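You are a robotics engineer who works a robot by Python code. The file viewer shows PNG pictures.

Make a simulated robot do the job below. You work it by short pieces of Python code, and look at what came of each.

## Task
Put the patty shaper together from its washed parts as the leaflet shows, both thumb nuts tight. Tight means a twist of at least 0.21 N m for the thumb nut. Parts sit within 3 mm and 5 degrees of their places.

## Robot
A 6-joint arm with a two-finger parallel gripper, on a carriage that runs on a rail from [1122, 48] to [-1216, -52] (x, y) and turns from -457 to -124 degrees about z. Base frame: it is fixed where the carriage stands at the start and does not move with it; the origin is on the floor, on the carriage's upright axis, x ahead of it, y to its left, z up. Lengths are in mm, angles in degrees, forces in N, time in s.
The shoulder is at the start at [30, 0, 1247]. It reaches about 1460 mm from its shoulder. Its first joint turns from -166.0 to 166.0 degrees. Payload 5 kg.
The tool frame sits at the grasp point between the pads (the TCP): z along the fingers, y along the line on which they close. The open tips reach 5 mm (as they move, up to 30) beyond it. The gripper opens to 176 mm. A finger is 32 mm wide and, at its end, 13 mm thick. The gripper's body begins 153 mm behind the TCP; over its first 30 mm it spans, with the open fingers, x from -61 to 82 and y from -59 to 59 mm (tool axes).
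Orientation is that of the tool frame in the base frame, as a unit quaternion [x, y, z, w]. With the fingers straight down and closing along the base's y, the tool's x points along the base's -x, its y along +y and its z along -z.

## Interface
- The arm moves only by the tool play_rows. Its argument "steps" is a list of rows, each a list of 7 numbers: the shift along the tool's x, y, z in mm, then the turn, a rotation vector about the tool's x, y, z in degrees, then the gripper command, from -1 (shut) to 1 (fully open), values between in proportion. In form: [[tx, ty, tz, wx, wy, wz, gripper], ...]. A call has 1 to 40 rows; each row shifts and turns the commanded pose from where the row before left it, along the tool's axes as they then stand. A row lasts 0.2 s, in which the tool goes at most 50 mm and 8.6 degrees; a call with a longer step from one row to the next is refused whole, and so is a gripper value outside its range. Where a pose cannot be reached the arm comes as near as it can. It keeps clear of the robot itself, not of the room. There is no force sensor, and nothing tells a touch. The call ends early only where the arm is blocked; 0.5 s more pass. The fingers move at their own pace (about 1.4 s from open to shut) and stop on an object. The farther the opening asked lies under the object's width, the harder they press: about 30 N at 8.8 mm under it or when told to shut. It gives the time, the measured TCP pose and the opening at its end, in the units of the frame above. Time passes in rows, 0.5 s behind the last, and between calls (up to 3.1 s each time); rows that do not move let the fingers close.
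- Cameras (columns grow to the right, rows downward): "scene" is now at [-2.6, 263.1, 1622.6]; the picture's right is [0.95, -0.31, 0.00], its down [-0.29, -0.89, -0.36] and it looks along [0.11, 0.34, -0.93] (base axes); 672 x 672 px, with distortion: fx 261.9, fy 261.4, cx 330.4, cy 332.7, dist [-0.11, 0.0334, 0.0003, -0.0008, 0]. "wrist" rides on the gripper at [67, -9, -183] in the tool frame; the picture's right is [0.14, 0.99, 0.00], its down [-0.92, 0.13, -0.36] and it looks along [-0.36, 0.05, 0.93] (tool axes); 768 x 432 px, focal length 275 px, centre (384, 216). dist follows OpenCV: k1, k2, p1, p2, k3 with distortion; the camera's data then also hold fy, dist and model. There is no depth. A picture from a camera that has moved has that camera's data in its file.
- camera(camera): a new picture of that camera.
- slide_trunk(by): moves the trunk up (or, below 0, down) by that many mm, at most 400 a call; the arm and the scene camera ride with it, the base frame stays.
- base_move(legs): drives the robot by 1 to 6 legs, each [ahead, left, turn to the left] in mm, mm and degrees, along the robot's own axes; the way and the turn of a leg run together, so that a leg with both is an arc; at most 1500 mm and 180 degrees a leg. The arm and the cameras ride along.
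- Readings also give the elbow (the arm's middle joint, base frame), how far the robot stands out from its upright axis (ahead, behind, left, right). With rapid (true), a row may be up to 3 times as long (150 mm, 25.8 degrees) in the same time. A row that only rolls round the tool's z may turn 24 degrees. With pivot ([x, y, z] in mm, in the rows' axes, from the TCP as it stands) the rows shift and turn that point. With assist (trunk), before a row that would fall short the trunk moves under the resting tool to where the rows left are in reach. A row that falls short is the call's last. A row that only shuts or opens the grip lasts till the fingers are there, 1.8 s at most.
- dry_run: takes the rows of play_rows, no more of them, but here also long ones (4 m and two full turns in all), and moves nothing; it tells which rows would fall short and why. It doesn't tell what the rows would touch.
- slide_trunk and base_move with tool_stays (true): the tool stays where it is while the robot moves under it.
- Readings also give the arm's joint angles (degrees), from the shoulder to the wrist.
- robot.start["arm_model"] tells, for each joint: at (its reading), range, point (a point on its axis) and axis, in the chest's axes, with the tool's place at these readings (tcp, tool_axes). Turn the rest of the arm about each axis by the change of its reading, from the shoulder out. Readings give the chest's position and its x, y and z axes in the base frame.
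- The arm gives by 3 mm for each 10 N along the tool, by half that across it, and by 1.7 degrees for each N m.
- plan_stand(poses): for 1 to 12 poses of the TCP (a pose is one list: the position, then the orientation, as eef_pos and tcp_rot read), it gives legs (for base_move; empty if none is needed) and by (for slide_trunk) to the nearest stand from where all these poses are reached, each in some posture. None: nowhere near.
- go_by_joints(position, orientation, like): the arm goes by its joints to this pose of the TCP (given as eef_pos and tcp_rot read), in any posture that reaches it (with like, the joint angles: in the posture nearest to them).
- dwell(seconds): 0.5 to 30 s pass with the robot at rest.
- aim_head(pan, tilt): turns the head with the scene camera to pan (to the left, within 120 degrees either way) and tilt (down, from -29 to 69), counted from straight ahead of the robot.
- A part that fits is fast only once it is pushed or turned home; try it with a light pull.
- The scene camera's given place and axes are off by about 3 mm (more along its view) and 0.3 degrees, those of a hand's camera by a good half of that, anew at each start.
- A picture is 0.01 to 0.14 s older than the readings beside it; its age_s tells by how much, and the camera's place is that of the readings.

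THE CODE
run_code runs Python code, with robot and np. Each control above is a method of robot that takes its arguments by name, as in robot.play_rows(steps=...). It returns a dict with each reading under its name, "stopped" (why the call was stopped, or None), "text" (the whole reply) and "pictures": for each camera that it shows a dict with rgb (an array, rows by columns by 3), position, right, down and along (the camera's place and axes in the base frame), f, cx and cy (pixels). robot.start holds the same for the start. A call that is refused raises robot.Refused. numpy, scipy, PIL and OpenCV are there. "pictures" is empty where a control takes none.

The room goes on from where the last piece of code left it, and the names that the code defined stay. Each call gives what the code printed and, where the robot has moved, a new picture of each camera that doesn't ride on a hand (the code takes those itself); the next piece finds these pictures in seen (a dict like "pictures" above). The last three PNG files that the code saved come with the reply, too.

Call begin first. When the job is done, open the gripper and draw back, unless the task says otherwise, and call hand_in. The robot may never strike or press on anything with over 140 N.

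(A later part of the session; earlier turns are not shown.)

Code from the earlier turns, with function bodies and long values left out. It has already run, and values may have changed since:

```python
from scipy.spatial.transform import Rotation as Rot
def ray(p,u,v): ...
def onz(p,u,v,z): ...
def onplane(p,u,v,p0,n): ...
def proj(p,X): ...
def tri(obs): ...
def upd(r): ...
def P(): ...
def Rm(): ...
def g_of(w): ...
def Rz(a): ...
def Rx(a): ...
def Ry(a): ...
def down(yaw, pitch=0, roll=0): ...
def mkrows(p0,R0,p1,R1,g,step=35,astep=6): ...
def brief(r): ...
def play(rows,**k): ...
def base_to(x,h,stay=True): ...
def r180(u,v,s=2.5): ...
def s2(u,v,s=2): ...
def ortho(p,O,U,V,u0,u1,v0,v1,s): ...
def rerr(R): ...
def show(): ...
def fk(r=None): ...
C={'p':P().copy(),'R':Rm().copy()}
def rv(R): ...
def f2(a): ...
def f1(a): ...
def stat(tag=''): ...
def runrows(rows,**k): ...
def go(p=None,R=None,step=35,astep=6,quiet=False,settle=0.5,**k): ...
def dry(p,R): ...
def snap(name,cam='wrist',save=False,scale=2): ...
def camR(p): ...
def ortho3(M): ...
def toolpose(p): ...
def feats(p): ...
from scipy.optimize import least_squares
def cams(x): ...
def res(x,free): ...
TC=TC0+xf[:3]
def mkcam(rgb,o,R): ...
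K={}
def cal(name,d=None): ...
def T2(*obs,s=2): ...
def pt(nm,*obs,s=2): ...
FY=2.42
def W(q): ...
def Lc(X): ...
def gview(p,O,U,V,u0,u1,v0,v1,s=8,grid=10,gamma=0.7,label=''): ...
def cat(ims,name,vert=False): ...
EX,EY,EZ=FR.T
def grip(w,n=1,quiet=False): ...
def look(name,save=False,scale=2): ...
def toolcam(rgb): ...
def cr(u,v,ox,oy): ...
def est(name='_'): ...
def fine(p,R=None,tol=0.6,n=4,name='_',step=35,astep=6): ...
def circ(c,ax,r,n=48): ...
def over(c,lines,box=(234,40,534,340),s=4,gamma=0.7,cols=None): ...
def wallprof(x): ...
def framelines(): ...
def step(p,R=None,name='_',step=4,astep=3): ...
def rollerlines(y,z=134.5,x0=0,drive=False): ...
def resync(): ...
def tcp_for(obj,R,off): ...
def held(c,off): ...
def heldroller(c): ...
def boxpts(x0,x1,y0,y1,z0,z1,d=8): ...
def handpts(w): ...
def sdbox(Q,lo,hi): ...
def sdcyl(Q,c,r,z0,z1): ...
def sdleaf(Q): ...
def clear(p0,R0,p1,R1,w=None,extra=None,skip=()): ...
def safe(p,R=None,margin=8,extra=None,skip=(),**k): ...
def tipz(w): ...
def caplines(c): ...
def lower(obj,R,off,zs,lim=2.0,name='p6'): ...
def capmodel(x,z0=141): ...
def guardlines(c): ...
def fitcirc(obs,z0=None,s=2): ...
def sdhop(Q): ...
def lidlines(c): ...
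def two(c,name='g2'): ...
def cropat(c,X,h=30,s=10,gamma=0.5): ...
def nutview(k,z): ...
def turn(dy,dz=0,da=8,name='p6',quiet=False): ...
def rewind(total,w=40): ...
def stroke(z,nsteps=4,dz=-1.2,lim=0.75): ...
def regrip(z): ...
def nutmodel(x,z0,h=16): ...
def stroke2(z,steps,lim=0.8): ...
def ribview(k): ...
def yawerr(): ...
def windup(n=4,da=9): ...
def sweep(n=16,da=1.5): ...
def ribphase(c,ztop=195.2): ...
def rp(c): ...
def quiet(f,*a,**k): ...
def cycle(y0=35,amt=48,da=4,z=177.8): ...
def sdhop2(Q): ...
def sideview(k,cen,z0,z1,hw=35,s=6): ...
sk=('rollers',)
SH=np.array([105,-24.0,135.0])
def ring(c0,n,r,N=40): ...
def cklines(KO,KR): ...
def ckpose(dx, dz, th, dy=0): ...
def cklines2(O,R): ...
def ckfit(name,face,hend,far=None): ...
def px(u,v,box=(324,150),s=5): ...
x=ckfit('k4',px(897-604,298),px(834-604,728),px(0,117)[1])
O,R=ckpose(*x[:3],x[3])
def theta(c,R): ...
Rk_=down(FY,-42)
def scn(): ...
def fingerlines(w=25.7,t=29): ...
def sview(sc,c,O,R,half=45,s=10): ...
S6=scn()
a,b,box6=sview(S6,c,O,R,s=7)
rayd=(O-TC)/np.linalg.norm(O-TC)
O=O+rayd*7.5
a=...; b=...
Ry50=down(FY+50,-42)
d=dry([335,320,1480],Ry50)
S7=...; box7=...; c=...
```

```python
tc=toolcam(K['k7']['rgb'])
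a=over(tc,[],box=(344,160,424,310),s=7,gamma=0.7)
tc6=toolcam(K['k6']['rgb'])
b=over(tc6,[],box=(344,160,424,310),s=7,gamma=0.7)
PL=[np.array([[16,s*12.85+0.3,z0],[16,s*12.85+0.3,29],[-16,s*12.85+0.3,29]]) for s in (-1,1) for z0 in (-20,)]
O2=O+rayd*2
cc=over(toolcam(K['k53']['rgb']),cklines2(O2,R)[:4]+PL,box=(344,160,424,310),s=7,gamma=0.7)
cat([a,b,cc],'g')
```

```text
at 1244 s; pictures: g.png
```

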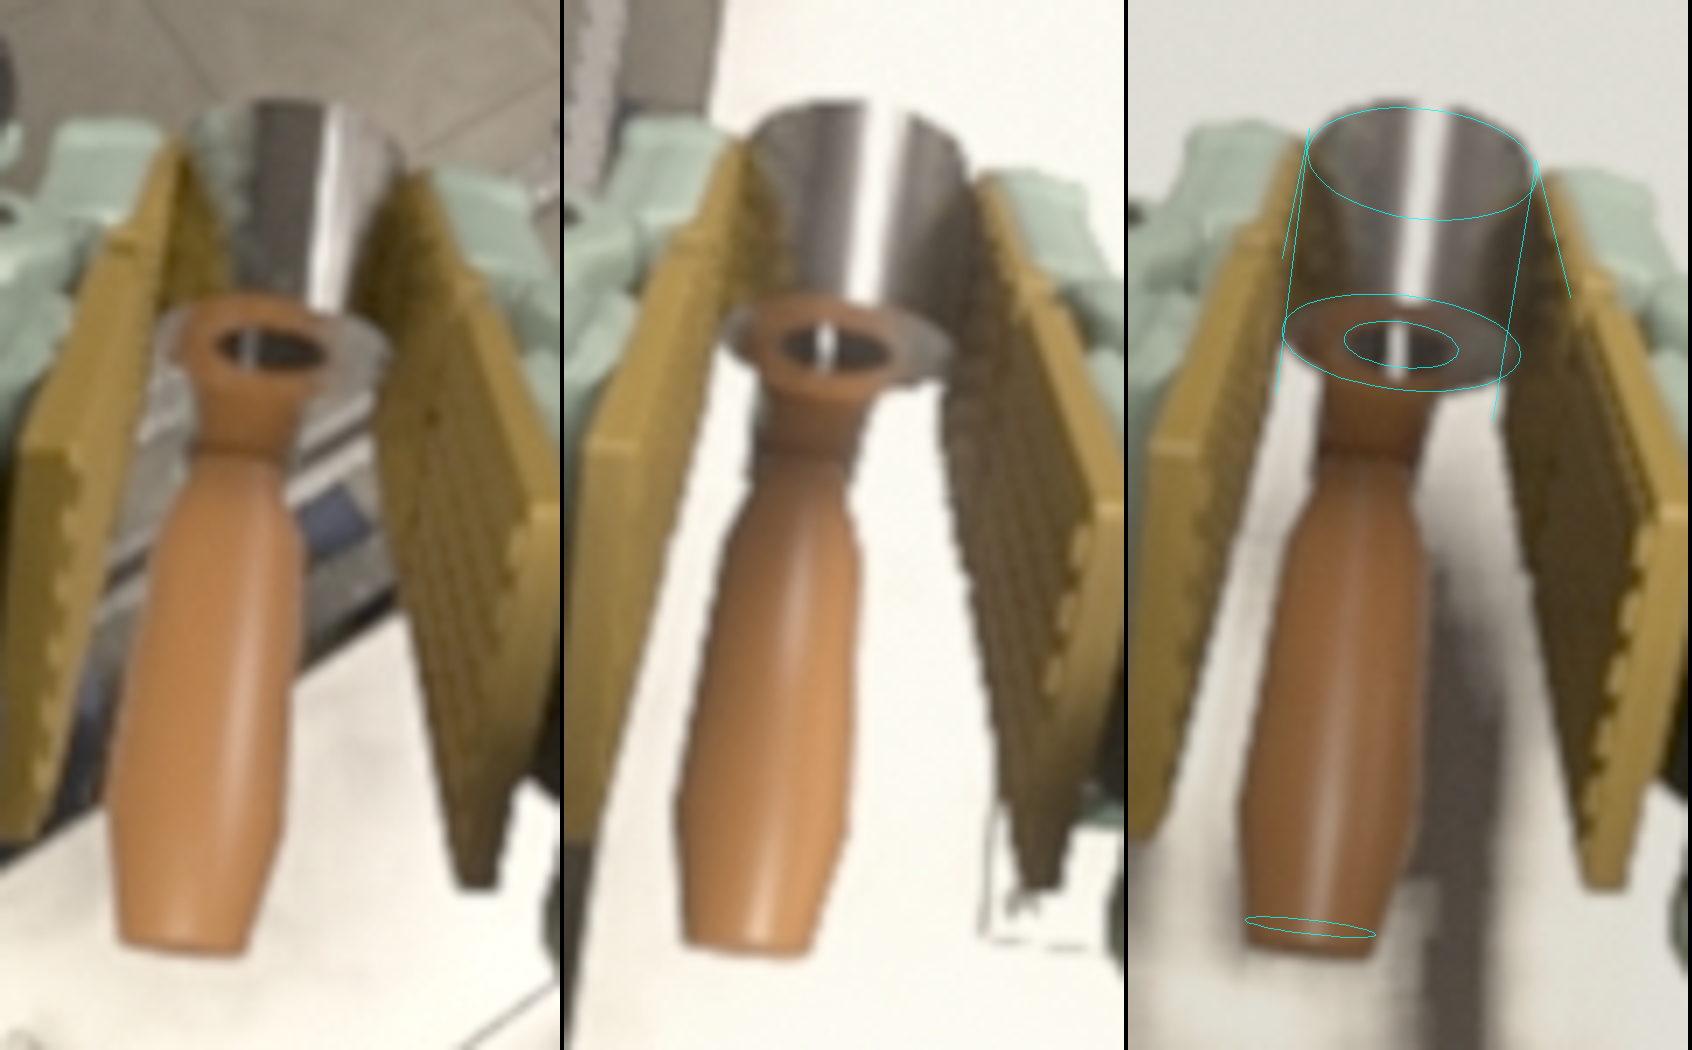

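```python
bw=(344,160); b6=box6[:2]; b7=box7[:2]
def camerr(S,e):
    Rc=np.array([S['right'],S['down'],S['along']]).T; Q=Rc@Rot.from_rotvec(np.radians(e[3:])).as_matrix()
    s=dict(S); s['position']=np.array(S['position'])+Rc@e[:3]; s['right'],s['down'],s['along']=Q.T; return s
def res(x,ret=False):
    O_,R_=ckpose(x[0],x[1],x[2],x[3]); h,L,H,zp,wp=x[4:9]; e=x[9:15]
    f=lambda q:O_+R_@np.array(q,float); n=R_[:,2]
    s6,s7=camerr(S6,e),camerr(S7,e); w6=lambda P:P@K['k6']['R'].T+K['k6']['t']+x[15:18]; w7=lambda P:P@K['k7']['R'].T+K['k7']['t']-x[15:18]
    r=[]
    r+=list((proj(tc,f([0,0,0]))[0]-px(273,348,bw,7))/0.25)
    r+=list((proj(tc,f([L,0,H]))[0]-px(183,946,bw,7))/0.4)
    r.append((proj(tc,ring(f([0,0,-h]),n,13,200))[:,1].min()-px(0,101,bw,7)[1])/0.4)
    r+=list((proj(s7,w7(f([0,0,-h])))[0]-px(363,528,b7,11))/0.4)
    r.append((proj(s7,w7(ring(f([0,0,0]),n,13,200)))[:,1].min()-px(0,317,b7,11)[1])/0.5)
    r.append((proj(s7,w7(ring(f([0,0,-h]),n,13,200)))[:,1].min()-px(0,392,b7,11)[1])/0.5)
    r+=list((proj(s6,w6(f([L,0,H])))[0]-px(642,784,b6,7))/0.6)
    r+=list((proj(s6,w6(f([L,0,-h+6])))[0]-px(211,830,b6,7))/0.8)
    r.append((proj(s6,w6(ring(f([0,0,-h]),n,13,200)))[:,1].min()-px(0,275,b6,7)[1])/0.8)
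    r.append((proj(s6,w6(ring(f([0,0,-h]),n,13,200)))[:,0].min()-px(128,0,b6,7)[0])/0.8)
    # pad corners
    r+=list((proj(s7,w7(np.array([wp,0.3+12.85+1.5,zp])))[0]-px(200,468,b7,11))/0.7)
    r+=list((proj(s7,w7(np.array([wp,0.3-12.85-1.5,zp])))[0]-px(522,535,b7,11))/0.7)
    r+=list((proj(s7,w7(np.array([-wp,0.3-12.85-1.5,zp])))[0]-px(607,675,b7,11))/0.7)
    r+=list((proj(tc,np.array([wp,0.3-12.85-1.5,zp]))[0]-px(172,140,bw,7))/0.7)
    r+=list((proj(tc,np.array([wp,0.3+12.85+1.5,zp]))[0]-px(418,176,bw,7))/0.7)
    r+=[(h-22)/0.8,(L-80.5)/0.8,(H+h-75.6)/1.2,(zp-28.3)/0.8,(wp-15.5)/1]
    r+=list(e[:3]/[2.5,2.5,4])+list(e[3:]/0.3)+list(x[15:18]/0.3)
    return np.array(r)
s=least_squares(res,[-7,4,33,0,22,80.5,53.5,28.3,15.5]+[0]*9); print(f2(s.x)); print(f1(s.fun))
cov=np.linalg.inv(s.jac.T@s.jac); print(f2(np.sqrt(np.diag(cov))[:9]))
O,R=ckpose(*s.x[:4]); HH=s.x[4]; MO=O+R@[0,0,-HH]; print(f2(O),f2(MO),theta(K['k6'],R))
```

```text
[-8.27, 4.02, 33.14, 0.17, 22.83, 79.61, 53.35, 28.1, 15.08, -0.51, 1.65, 1.45, -0.1, -0.12, 0.02, -0.17, 0.1, 0.21]
[0.1, -0.5, -0.8, 0.2, 0.5, -0.8, 1.5, -1.7, -0.9, -0.8, 0.1, 0.4, 1.1, -0.0, 1.3, 1.4, 0.6, 0.6, 0.4, -1.3, -0.8, -1.0, -0.7, 0.6, -0.8, 1.0, -1.1, 0.5, -0.2, -0.4, -0.2, 0.7, 0.4, -0.3, -0.4, 0.1, -0.6, 0.3, 0.7]
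[0.3, 0.74, 0.51, 0.16, 0.34, 0.65, 0.75, 0.71, 0.37]
[-2.96, 0.5, 14.18] [13.31, 0.55, 30.2] 87.58560798392755
at 1244 s; pictures: none, as the robot has not moved
```

```python
Ri=down(FY,-44.4)
ckpts=np.vstack(cklines2(O,R)+[ring(O+R@[80,0,35],R[:,2],12.5),np.array([O+R@[90,y,-HH] for y in (-9,0,9)])])
d=dry([400,460,1250],down(FY+20,-43))
assert 'every row' in d['text']
safe([400,460,1250],down(FY+20,-43),step=25,astep=4,extra=ckpts)
upd(robot.aim_head(pan=0,tilt=55))
safe(tcp_for([135,-24,190],Ri,MO),Ri,step=25,astep=4,extra=ckpts)
safe(tcp_for([122,-24,140],Ri,MO),Ri,step=15,extra=ckpts,skip=sk)
c=fine(tcp_for([118,-24,135],Ri,MO),Ri,name='k8',step=6)
print('mouth',f1(held(c,MO)),theta(c,R))
def shaftlines(S=SH): return [ring(W([105,S[1],S[2]]),EX,4.5),ring(W([103.5,S[1],S[2]]),EX,5.8),ring(W([84.5,S[1],S[2]]),EX,5.8),ring(W([84.5,S[1],S[2]]),EX,8.3)]
def ckw(c): return [L@c['R'].T+c['t'] for L in [ring(O,R[:,2],13),ring(O,R[:,2],6.25),ring(MO,R[:,2],13),ring(O+R@[79.6,0,53.35],R[:,2],9)]]
def ckv(c,s=5.5): return over(c,shaftlines()+ckw(c),box=(334,100,434,310),s=s,gamma=0.7,cols=[(255,255,0,170)]*4+[(0,255,255,170)]*4)
cat([ckv(c),over(c,[],box=(334,100,434,310),s=5.5)],'g')
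```

```text
every row is in reach
-> [400.0, 460.0, 1250.0] {'rollers': 151, 'nutR': 153, 'lid': 154} [22.2, 7.2, 0.0, 122.1, 32.1, 82.7, 36.4]
-> [327.4, 499.8, 1082.3] {'rollers': 31, 'nutR': 47, 'lid': 54} [18.0, 16.7, 0.0, 138.0, 54.8, 55.8, 29.8]
-> [314.5, 499.3, 1032.3] {'rack': 30, 'nutR': 42, 'plate': 42} [16.2, 21.7, 0.0, 140.3, 60.7, 51.4, 22.6]
fine 3 local [148.8, -23.7, 146.6] err [0.1, 0.8, -0.6] [-0.04, 0.17, 0.08] t 1257.6 op 25.7 j [15.7, 22.4, 0.0, 140.6, 61.9, 50.7, 21.5]
mouth [118.1, -23.2, 134.5] 90.02150888465037
at 1258 s; pictures: scene, g.png
```

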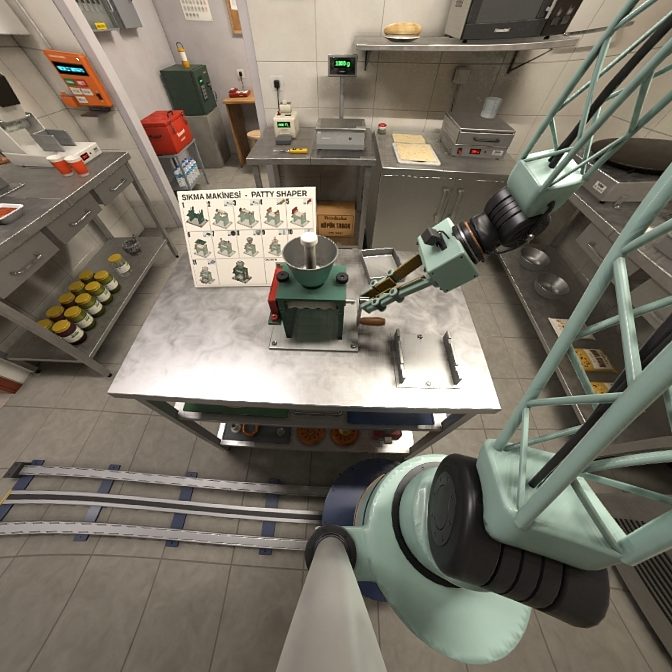

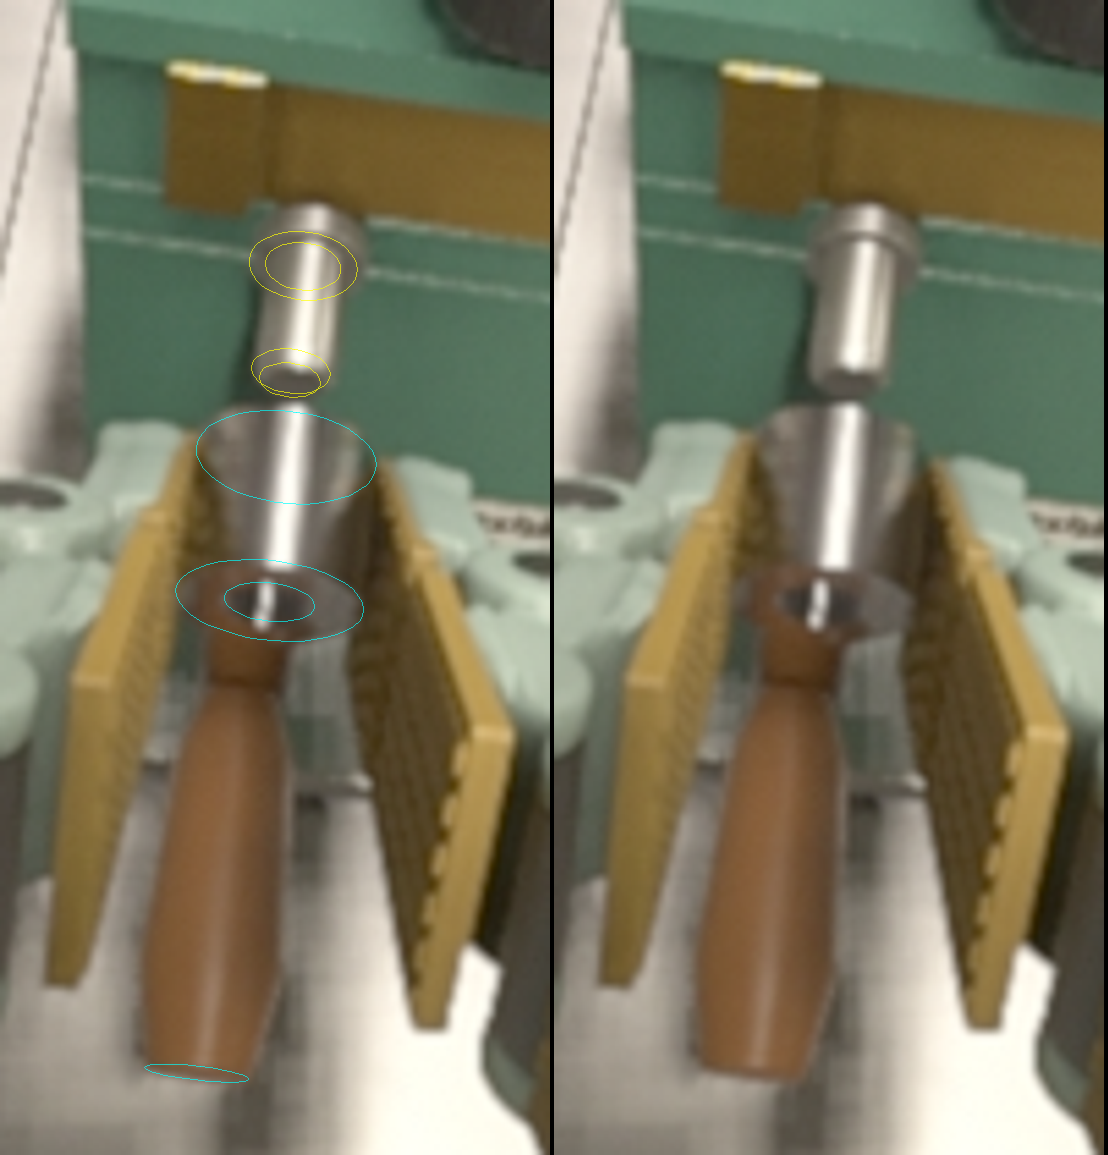

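```python
SH=np.array([105,-23.5,135.1])
c=fine(tcp_for([108,SH[1],SH[2]],Ri,MO),Ri,name='k9',step=3,tol=0.45,n=6)
print('mouth',f1(held(c,MO)))
ims=[ckv(c,4.5)]
for xx in (105,102.5,100):
    c=step(tcp_for([xx,SH[1],SH[2]],Ri,MO),Ri,name='k9',step=1.5); m=held(c,MO); print('  mouth',f1(m)); ims.append(ckv(c,4.5))
    if m[0]-xx>2.2: break
cat(ims,'g')
```

```text
fine 5 local [139.1, -23.8, 147.8] err [0.4, 0.3, 0.5] [-0.03, 0.13, 0.03] t 1264.3 op 25.7 j [14.4, 22.1, 0.0, 140.8, 62.8, 50.4, 21.9]
mouth [108.4, -23.3, 135.6]
cmd [135.6, -24.0, 147.4] at [135.9, -24.0, 147.4] d [0.3, 0.1, -0.0] dR [0.0, 0.11, 0.1] op 25.7 t 1265.5
  mouth [105.3, -23.5, 135.1]
cmd [133.1, -24.0, 147.4] at [133.5, -22.1, 147.7] d [0.4, 2.0, 0.3] dR [-0.07, 0.12, 0.09] op 25.7 t 1266.8
  mouth [102.9, -21.6, 135.5]
cmd [130.6, -24.0, 147.4] at [131.2, -22.2, 147.3] d [0.6, 1.9, -0.1] dR [-0.06, 0.15, 0.11] op 25.7 t 1268.1
  mouth [100.6, -21.7, 135.1]
at 1268 s; pictures: scene, g.png
```

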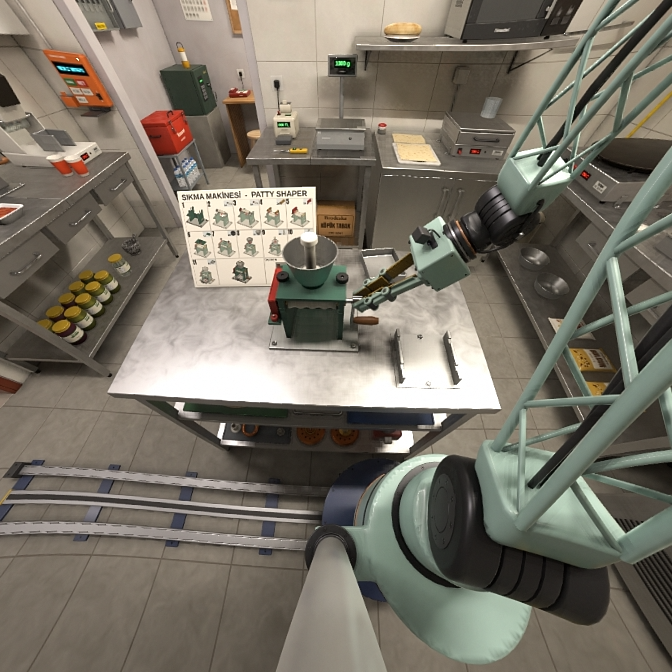

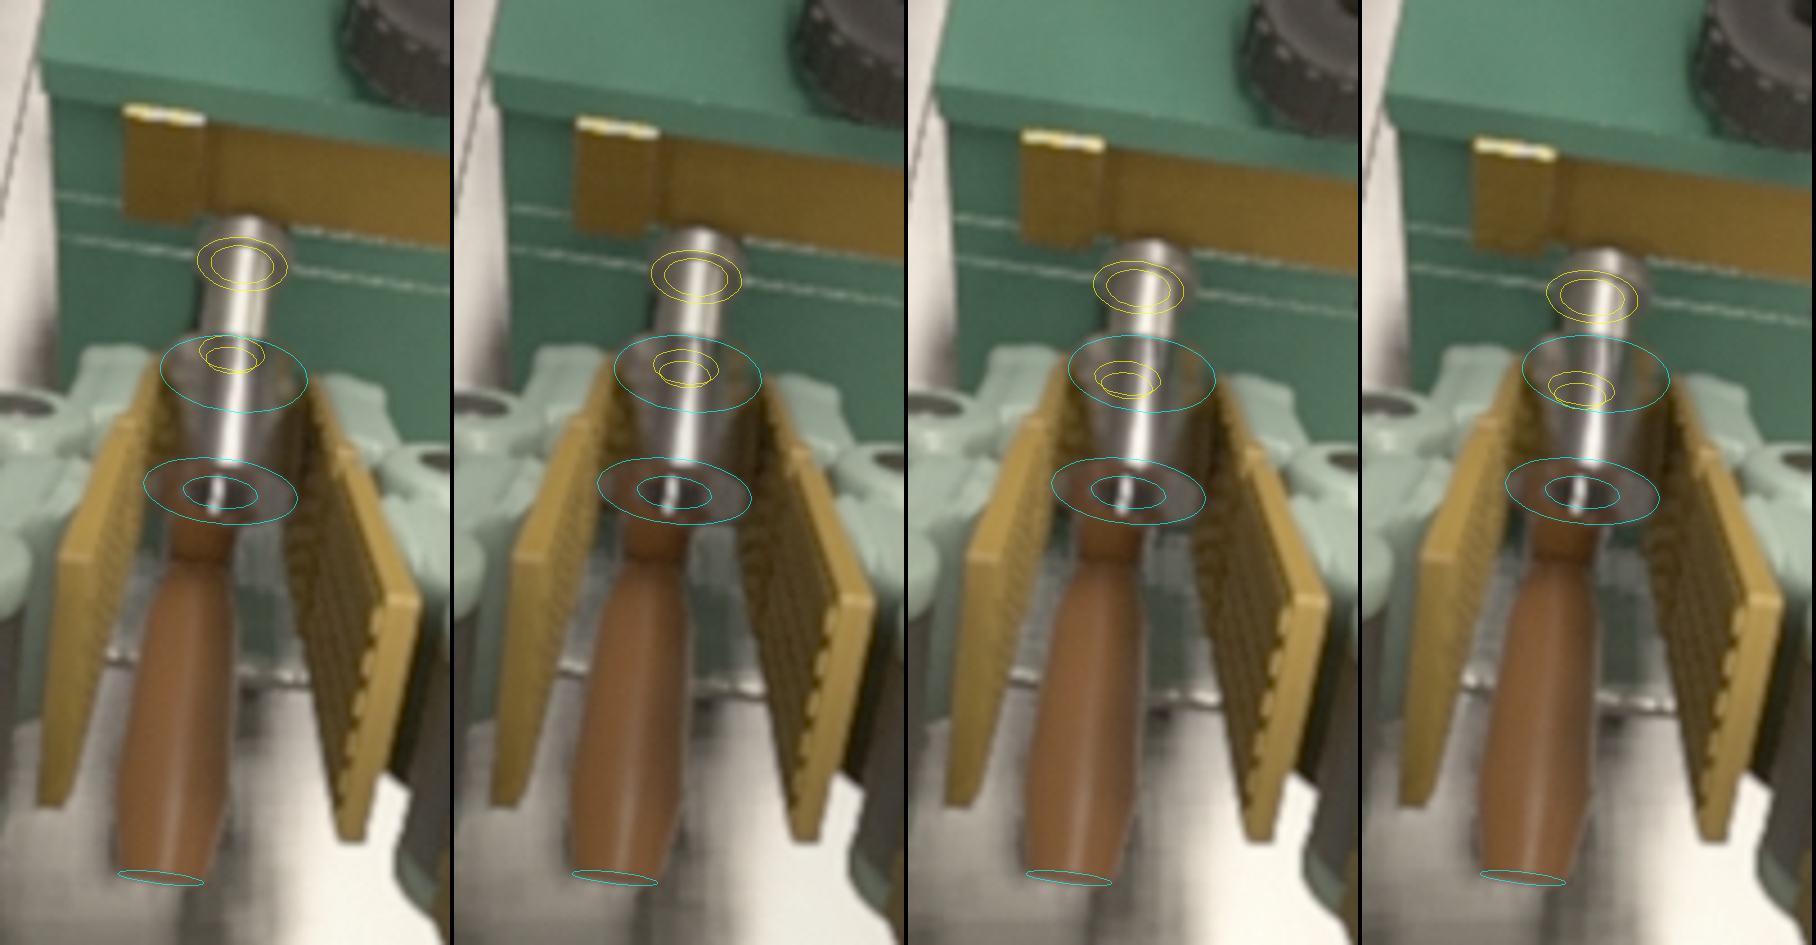

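```python
ims=[]
for xx in (96,92,88,85):
    c=step(tcp_for([xx,SH[1]-0.3,SH[2]],Ri,MO),Ri,name='k9',step=2); m=held(c,MO); print('  mouth',f1(m)); ims.append(ckv(c,4.5))
    if m[0]-xx>3: break
cat(ims,'g')
```

```text
cmd [126.6, -24.3, 147.4] at [127.9, -24.3, 146.7] d [1.3, 0.1, -0.6] dR [-0.04, 0.13, 0.06] op 25.7 t 1269.4
  mouth [97.3, -23.8, 134.5]
cmd [122.6, -24.3, 147.4] at [123.6, -23.3, 146.8] d [0.9, 1.1, -0.5] dR [-0.08, 0.24, 0.02] op 25.7 t 1270.8
  mouth [92.9, -22.7, 134.7]
cmd [118.6, -24.3, 147.4] at [119.6, -22.9, 147.2] d [0.9, 1.4, -0.1] dR [-0.02, 0.15, 0.04] op 25.7 t 1271.9
  mouth [88.9, -22.4, 135.0]
cmd [115.6, -24.3, 147.4] at [117.0, -24.0, 147.7] d [1.3, 0.4, 0.4] dR [-0.04, 0.03, 0.08] op 25.7 t 1273.3
  mouth [86.3, -23.5, 135.5]
at 1273 s; pictures: scene, g.png
```

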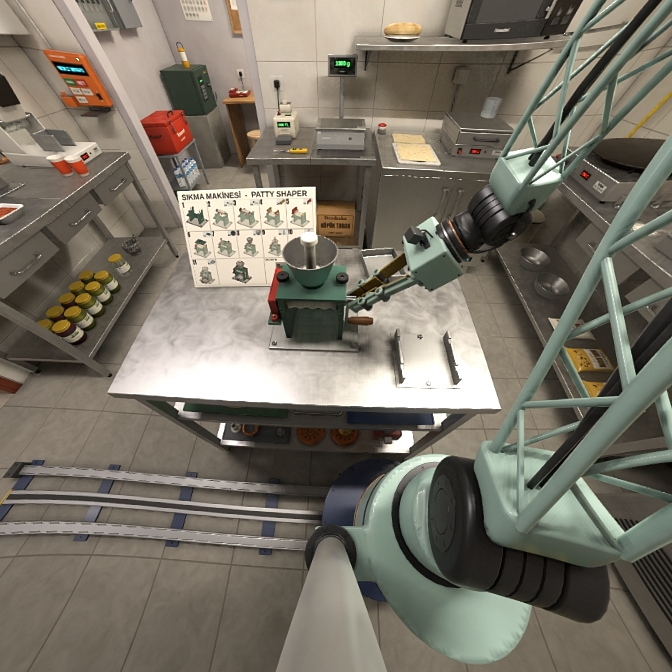

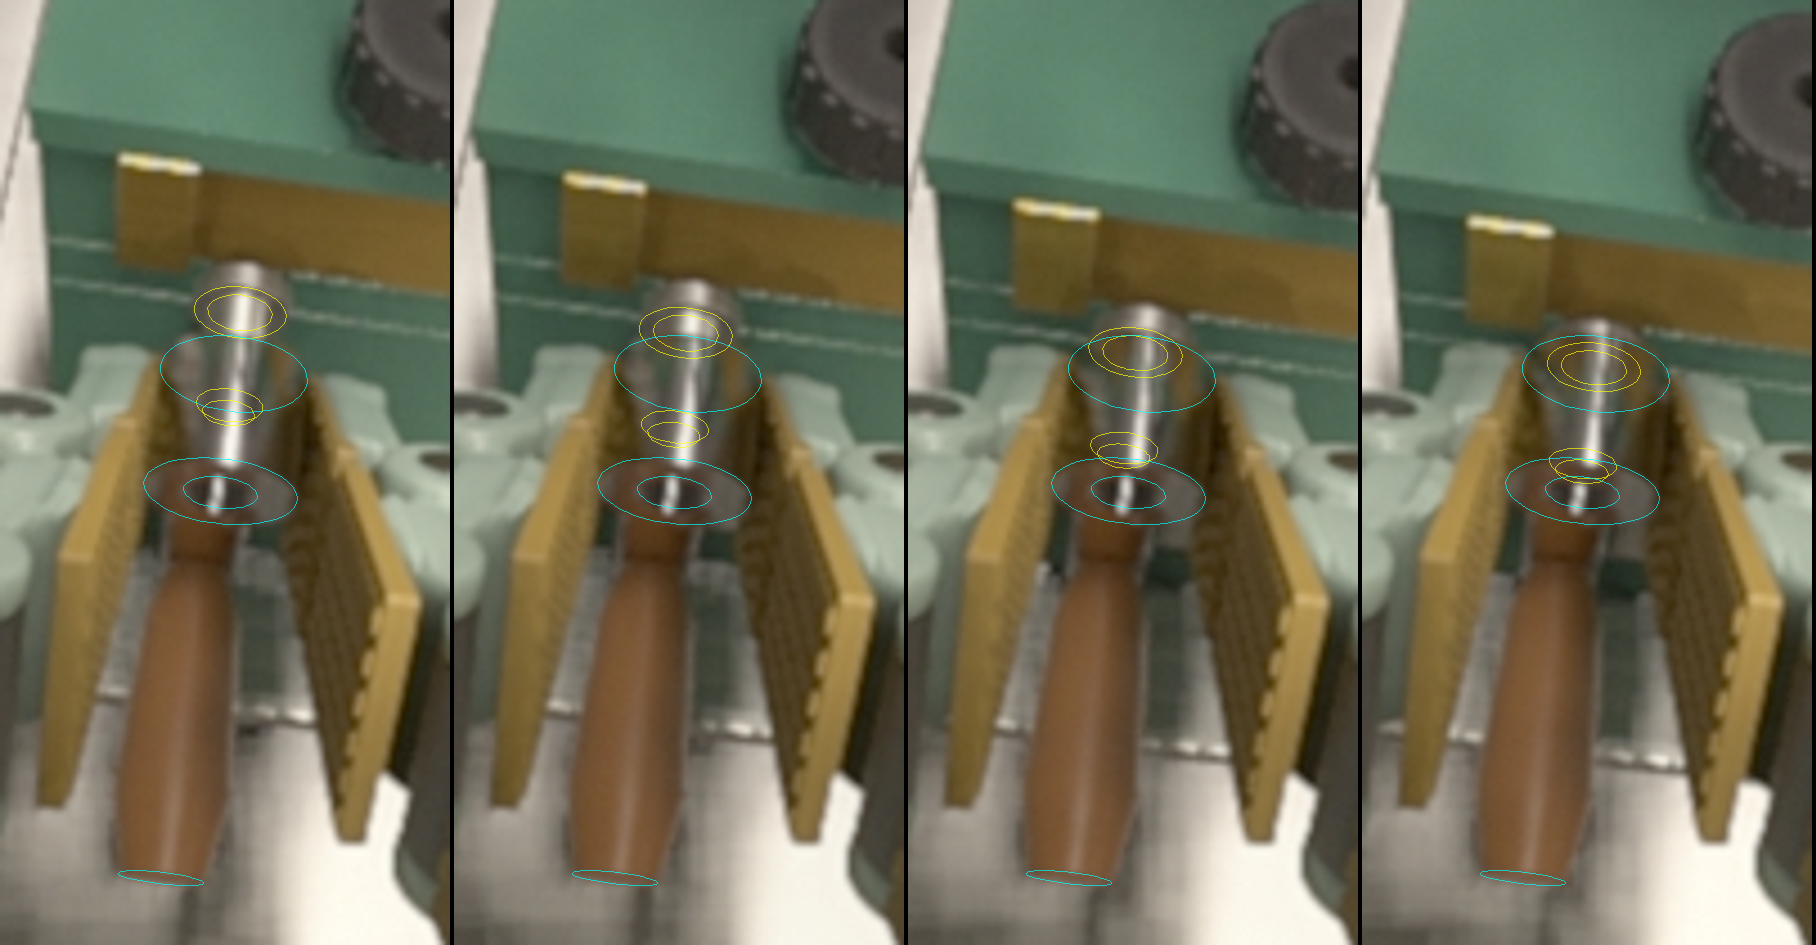

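```python
ims=[]
for xx in (83,81.5,80,78.5):
    c=step(tcp_for([xx,SH[1]-0.3,SH[2]],Ri,MO),Ri,name='k9',step=1); m=held(c,MO); print('  mouth',f1(m)); ims.append(over(c,ckw(c),box=(344,140,424,310),s=5.5,cols=[(0,255,255,120)]*4))
    if m[0]-xx>5.5: break
cat(ims,'g')
```

```text
cmd [113.6, -24.3, 147.4] at [116.2, -22.6, 147.8] d [2.6, 1.8, 0.4] dR [-0.01, -0.12, 0.3] op 25.7 t 1274.4
  mouth [85.6, -22.2, 135.4]
cmd [112.1, -24.3, 147.4] at [116.1, -22.7, 147.7] d [3.9, 1.6, 0.3] dR [0.03, -0.15, 0.19] op 25.7 t 1275.6
  mouth [85.4, -22.3, 135.4]
cmd [110.6, -24.3, 147.4] at [115.6, -22.5, 147.9] d [5.0, 1.9, 0.6] dR [-0.01, -0.43, 0.17] op 25.7 t 1276.6
  mouth [85.1, -22.0, 135.4]
cmd [109.1, -24.3, 147.4] at [114.0, -23.5, 147.7] d [4.9, 0.8, 0.4] dR [-0.09, -0.41, 0.05] op 25.7 t 1277.8
  mouth [83.5, -23.0, 135.3]
at 1278 s; pictures: scene, g.png
```

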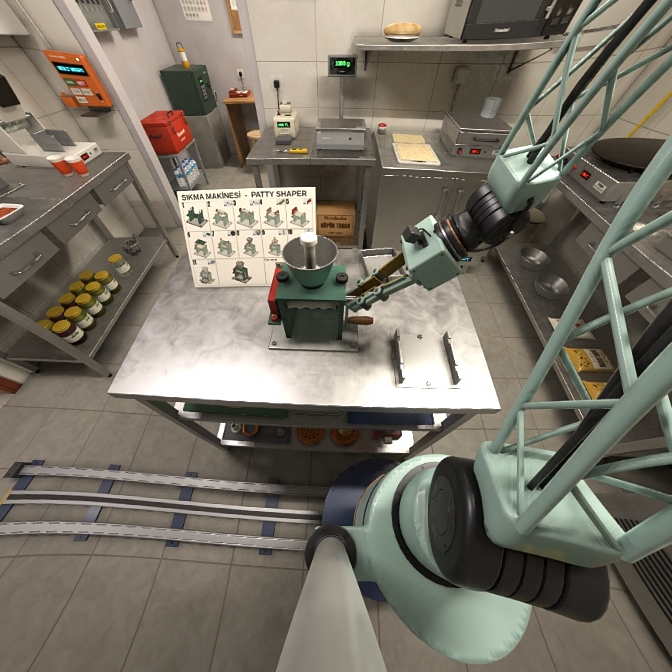

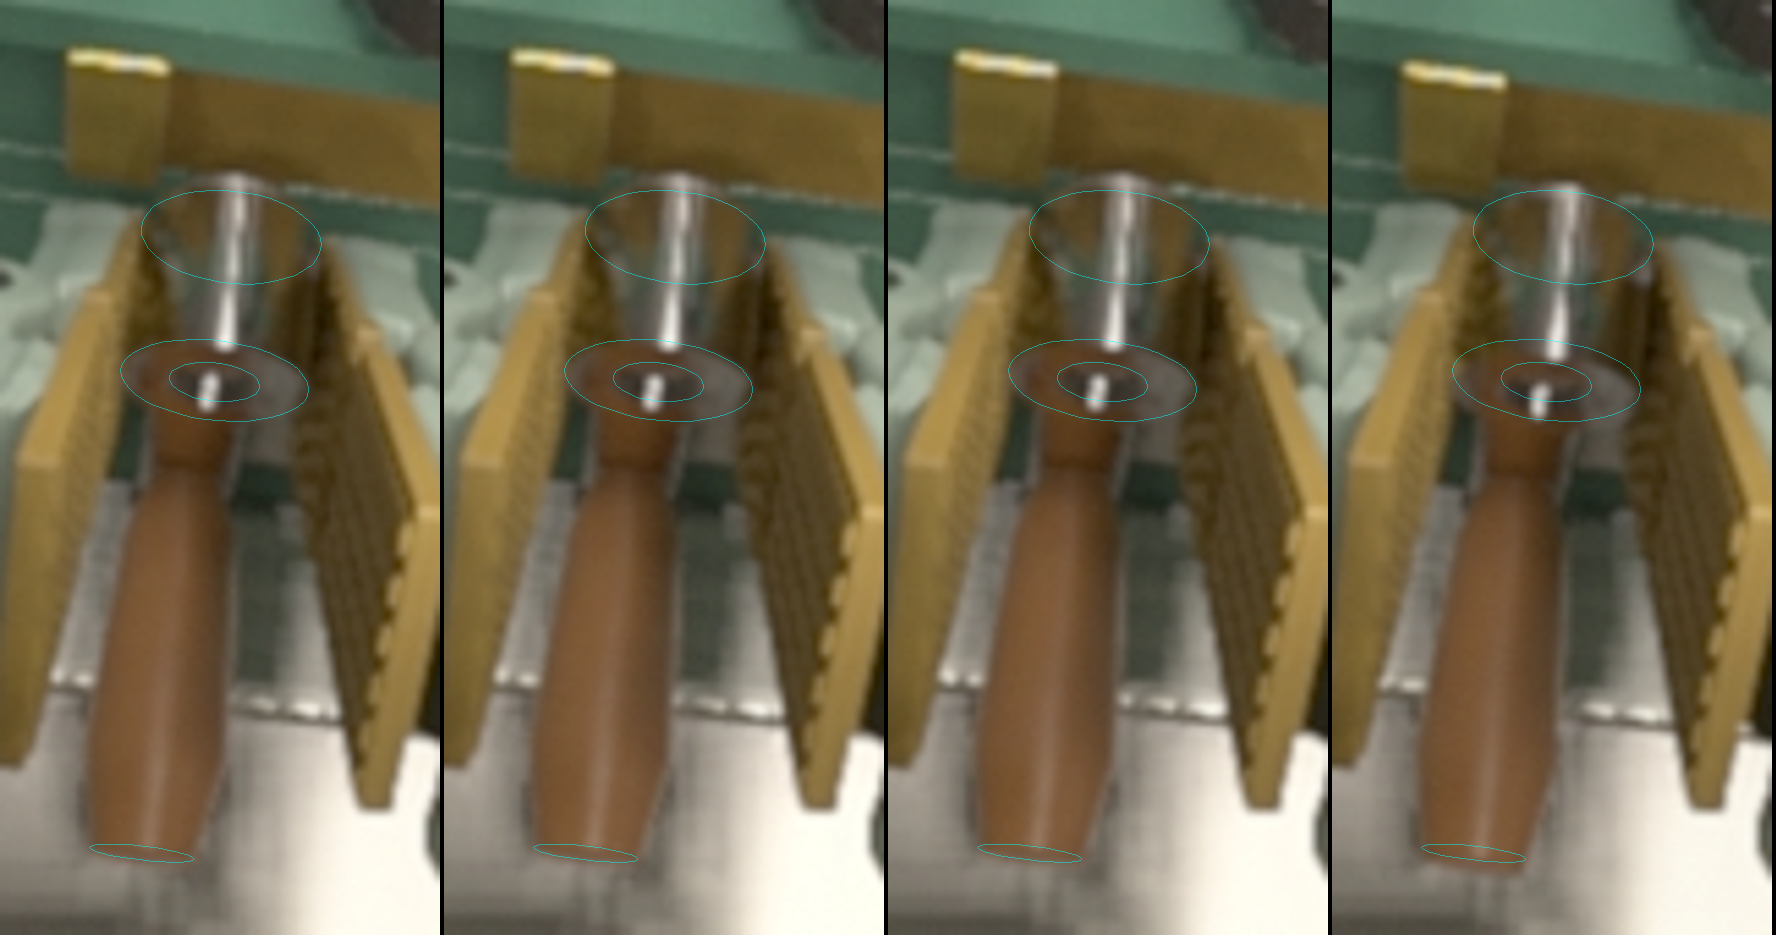

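```python
ims=[]
for xx in (82.5,84.5,86.5,88):
    c=step(tcp_for([xx,SH[1],SH[2]],Ri,MO),Ri,name='k9',step=1); m=held(c,MO); print('  mouth',f1(m)); ims.append(over(c,ckw(c),box=(344,140,424,310),s=5.5,cols=[(0,255,255,120)]*4))
cat(ims,'g')
```

```text
cmd [113.1, -24.0, 147.4] at [114.8, -22.9, 147.5] d [1.6, 1.1, 0.1] dR [-0.14, -0.09, 0.06] op 25.7 t 1279.4
  mouth [84.1, -22.4, 135.2]
cmd [115.1, -24.0, 147.4] at [115.4, -22.8, 147.1] d [0.2, 1.2, -0.2] dR [0.05, 0.26, 0.12] op 25.7 t 1280.8
  mouth [84.7, -22.3, 135.0]
cmd [117.1, -24.0, 147.4] at [119.2, -23.4, 147.5] d [2.0, 0.6, 0.1] dR [-0.04, 0.1, 0.03] op 25.7 t 1282.1
  mouth [88.5, -22.9, 135.2]
cmd [118.6, -24.0, 147.4] at [121.9, -23.2, 147.4] d [3.3, 0.9, 0.1] dR [0.01, 0.14, 0.06] op 25.7 t 1283.4
  mouth [91.2, -22.6, 135.3]
at 1283 s; pictures: scene, g.png
```

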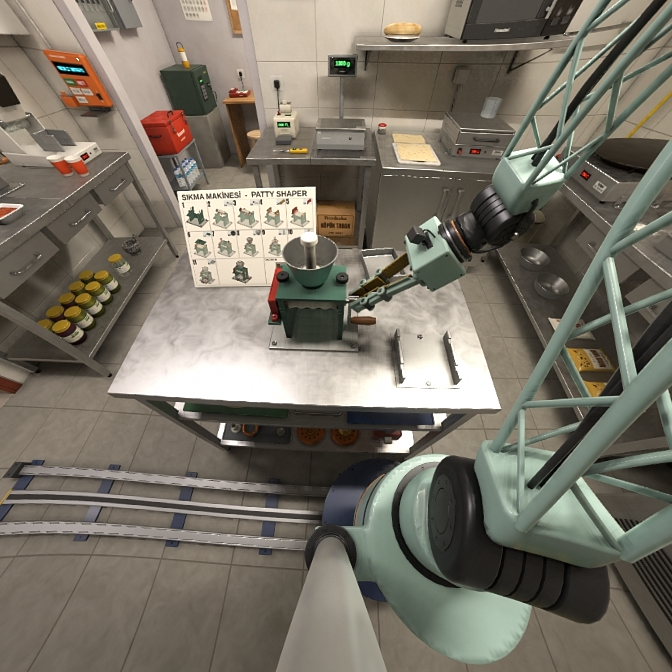

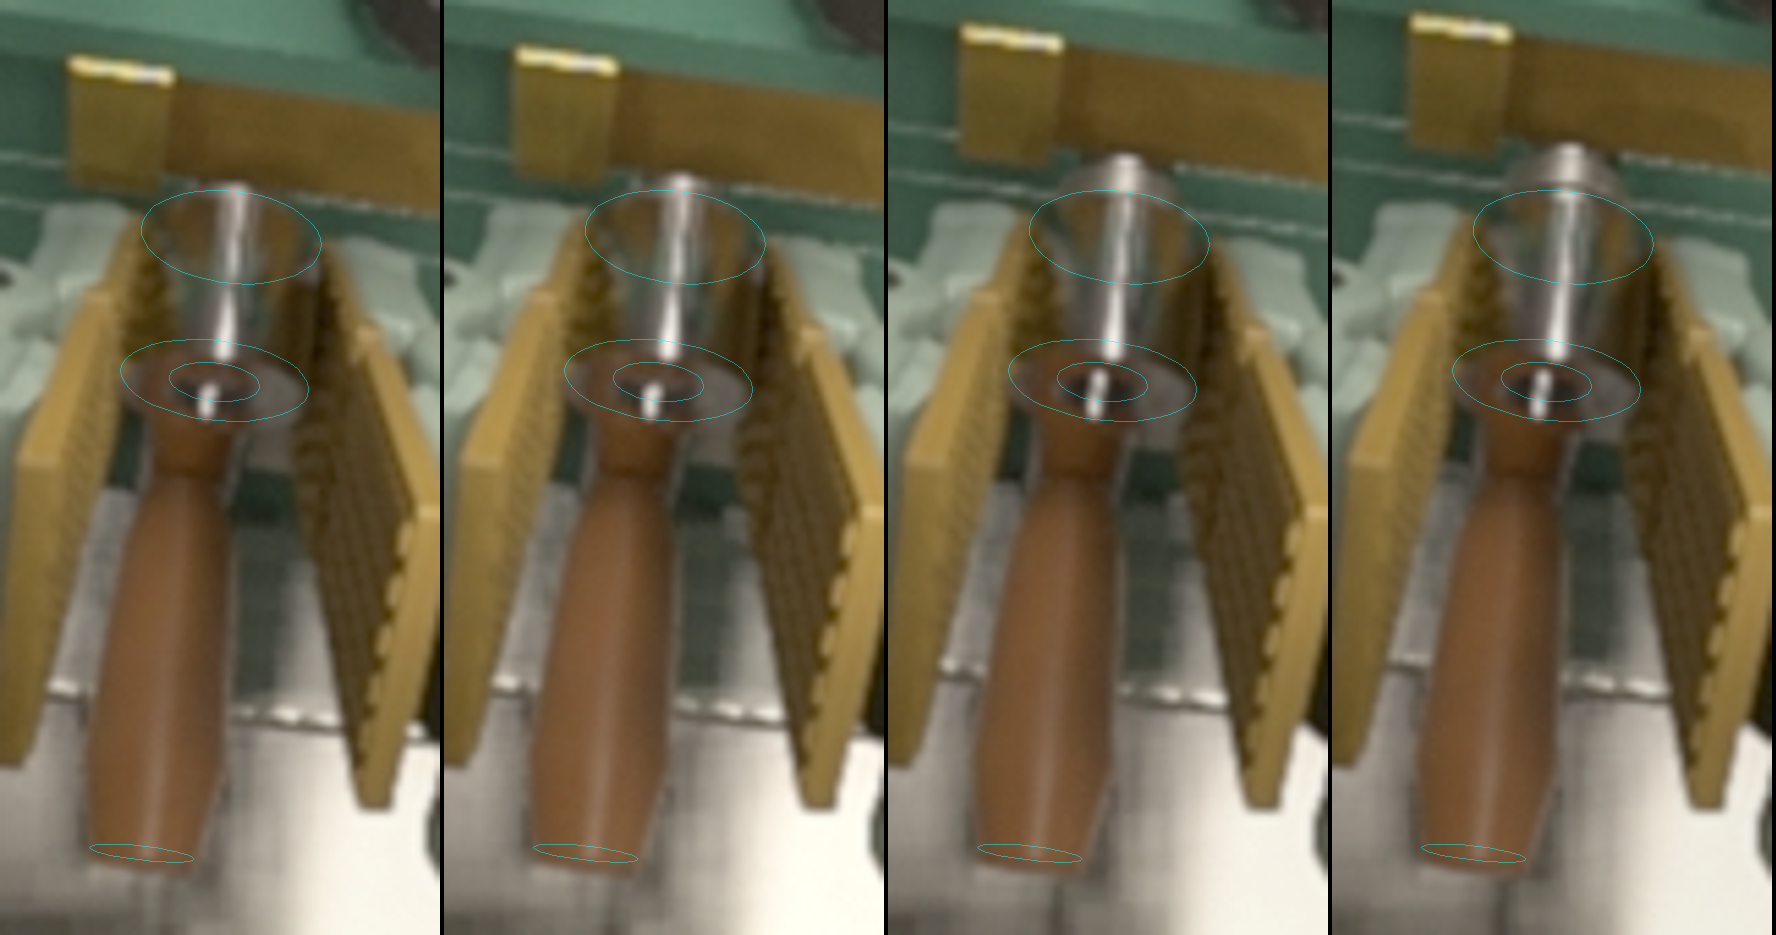

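```python
t,Rr=est(); C['p']=t.copy()
for xx in (86,83,80.5):
    c=step(tcp_for([xx,-23.0,SH[2]],Ri,MO),Ri,name='k9',step=1.5); m=held(c,MO); print('  mouth',f1(m))
c=step(C['p']+EX*2.0,Ri,name='k9',step=1)
grip(34); grip(50); upd(robot.dwell(seconds=0.5))
c=look('k10')
go(C['p']-Ri[:,2]*45,Ri,step=12,quiet=True)
c=look('k11')
safe(W([150,-23,215]),down(FY,-22),skip=sk)
c=look('k12',save=True); print(f1(Lc(c['position'])))
cat([gview(K[k],W([0,0,135]),EX,EY,65,125,-48,2,s=10,grid=5,label=k+' z=135') for k in ('k11','k12')],'g')
```

```text
cmd [116.6, -23.5, 147.4] at [114.4, -23.7, 146.9] d [-2.2, -0.2, -0.4] dR [-0.12, 0.12, 0.07] op 25.7 t 1285.0
  mouth [83.7, -23.2, 134.7]
cmd [113.6, -23.5, 147.4] at [114.3, -23.4, 147.4] d [0.7, 0.2, 0.1] dR [-0.03, -0.21, 0.14] op 25.7 t 1286.1
  mouth [83.7, -22.9, 135.1]
cmd [111.1, -23.5, 147.4] at [114.3, -22.7, 148.0] d [3.1, 0.8, 0.7] dR [0.06, -0.36, 0.21] op 25.7 t 1287.1
  mouth [83.7, -22.3, 135.6]
cmd [113.1, -23.5, 147.4] at [114.3, -22.5, 148.3] d [1.2, 1.0, 0.9] dR [0.07, -0.34, 0.23] op 25.7 t 1288.2
grip 34 -> 34.5 t 1289.0
grip 50 -> 50.4 t 1289.6
-> [311.8, 500.7, 1095.0] {'nutR': 26, 'lid': 30, 'wallR': 33} [2.1, 8.4, 0.0, 134.8, 34.1, 42.0, 63.4]
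[153.6, -31.7, 409.7]
at 1294 s; pictures: scene, k12.png, g.png
```

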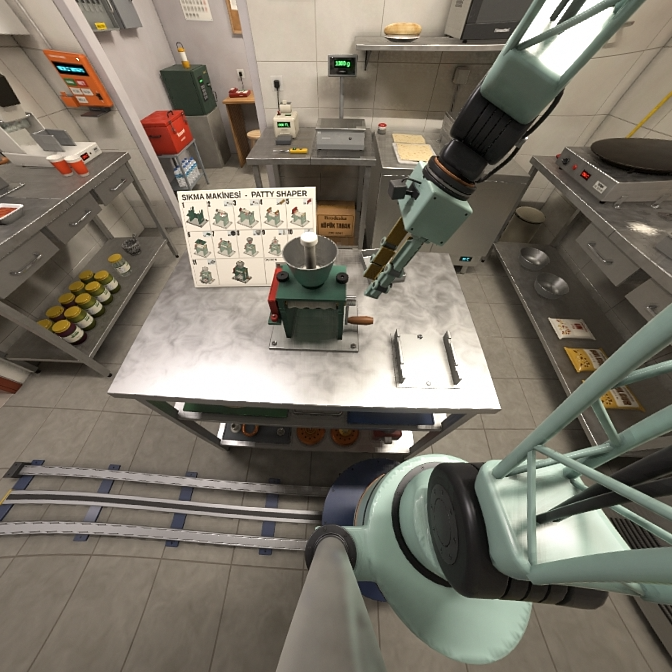

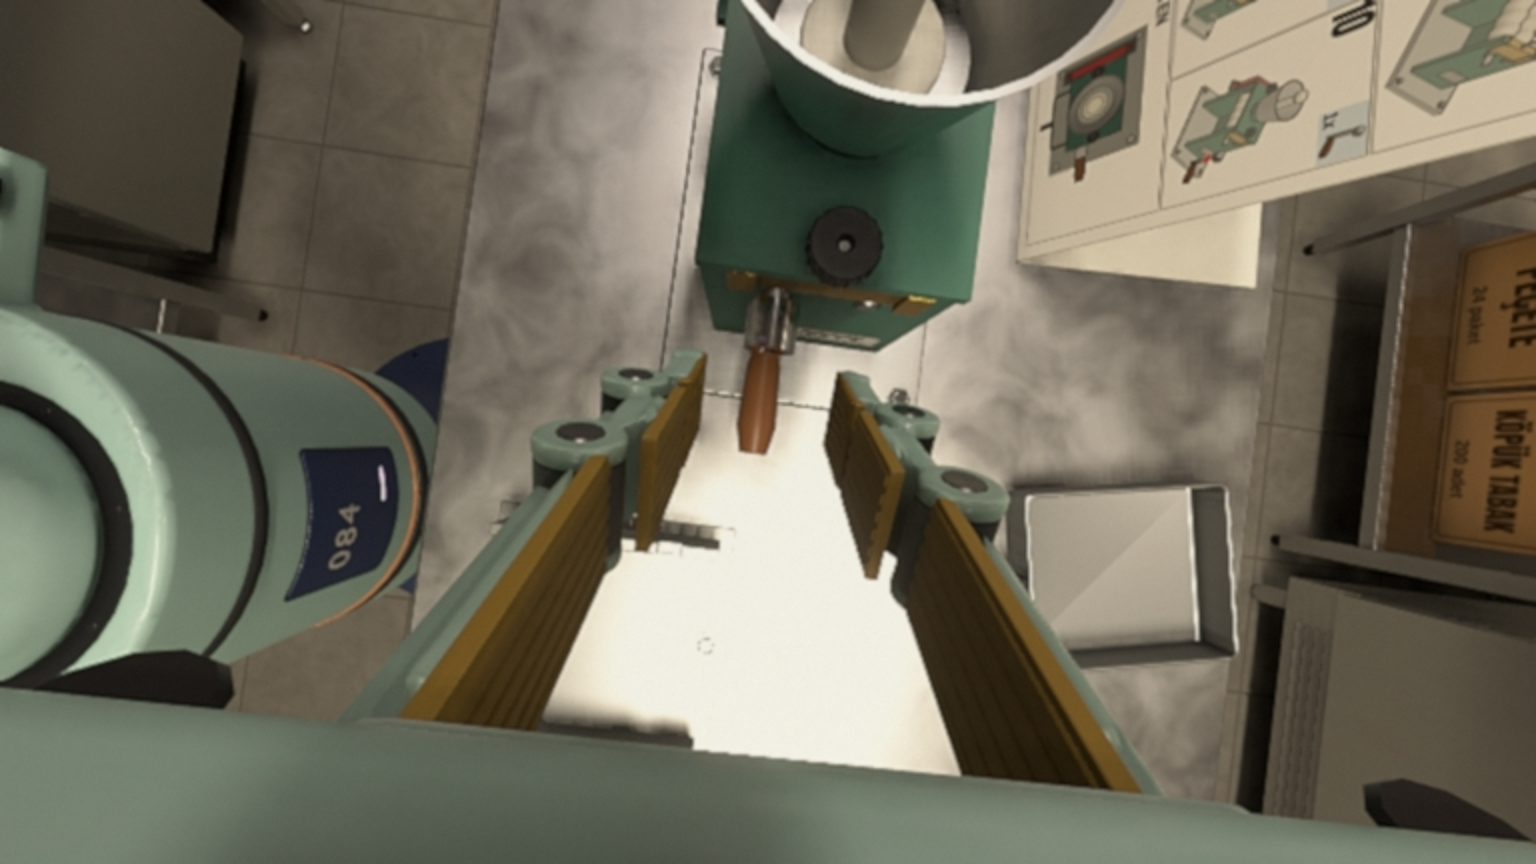

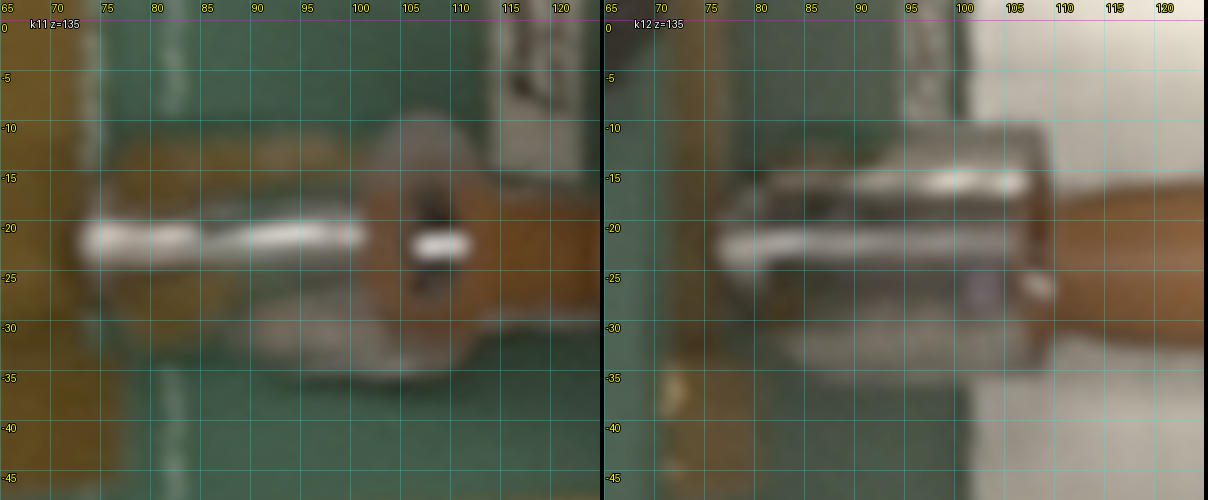

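```python
Rp=down(FY,-80)
safe(W([190,-23,190]),down(FY,-55),skip=sk)
grip(6)
TP=np.array([13.5,0.3,27.2])
safe(tcp_for([135,-23.2,135],Rp,TP),Rp,skip=sk)
c=fine(tcp_for([114,-23.2,135],Rp,TP),Rp,name='p0',step=8)
ims=[over(c,[],box=(334,120,434,260),s=4.5)]
for xx in (109,106,103,100):
    c=step(tcp_for([xx,-23.2,135],Rp,TP),Rp,name='p%d'%xx,step=1.5); print('  tip',f1(held(c,TP))); ims.append(over(c,[],box=(334,120,434,260),s=4.5))
cat([ims[0]]+ims[2:],'g')
```

```text
-> [351.7, 502.4, 1070.0] {'nutR': 37, 'lid': 45, 'studs': 49} [24.6, 23.8, 0.0, 137.6, 57.9, 63.7, 18.9]
grip 6 -> 5.1 t 1296.5
-> [325.9, 500.8, 1006.4] {'rack': 48, 'wallR': 56, 'nutR': 60} [27.6, 45.9, 0.0, 138.4, 65.2, 78.3, -4.1]
fine 1 local [143.1, -22.8, 126.1] err [-0.0, 0.7, -0.3] [0.02, 0.03, 0.14] t 1300.9 op 5.4 j [25.5, 46.0, 0.0, 139.4, 67.5, 78.0, -5.1]
cmd [138.1, -23.5, 126.4] at [137.9, -21.9, 126.9] d [-0.2, 1.6, 0.5] dR [0.05, 0.14, 0.18] op 5.5 t 1302.5
  tip [108.8, -21.7, 135.5]
cmd [135.1, -23.5, 126.4] at [136.9, -22.0, 126.1] d [1.8, 1.5, -0.3] dR [0.11, 0.44, 0.22] op 4.8 t 1303.6
  tip [107.9, -21.8, 134.9]
cmd [132.1, -23.5, 126.4] at [136.3, -22.6, 126.3] d [4.2, 0.9, -0.1] dR [0.1, 0.16, 0.11] op 4.8 t 1304.7
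  tip [107.2, -22.4, 135.0]
cmd [129.1, -23.5, 126.4] at [135.8, -22.7, 125.8] d [6.7, 0.8, -0.7] dR [0.19, 0.37, 0.2] op 4.5 t 1305.7
  tip [106.7, -22.6, 134.5]
at 1306 s; pictures: scene, g.png
```

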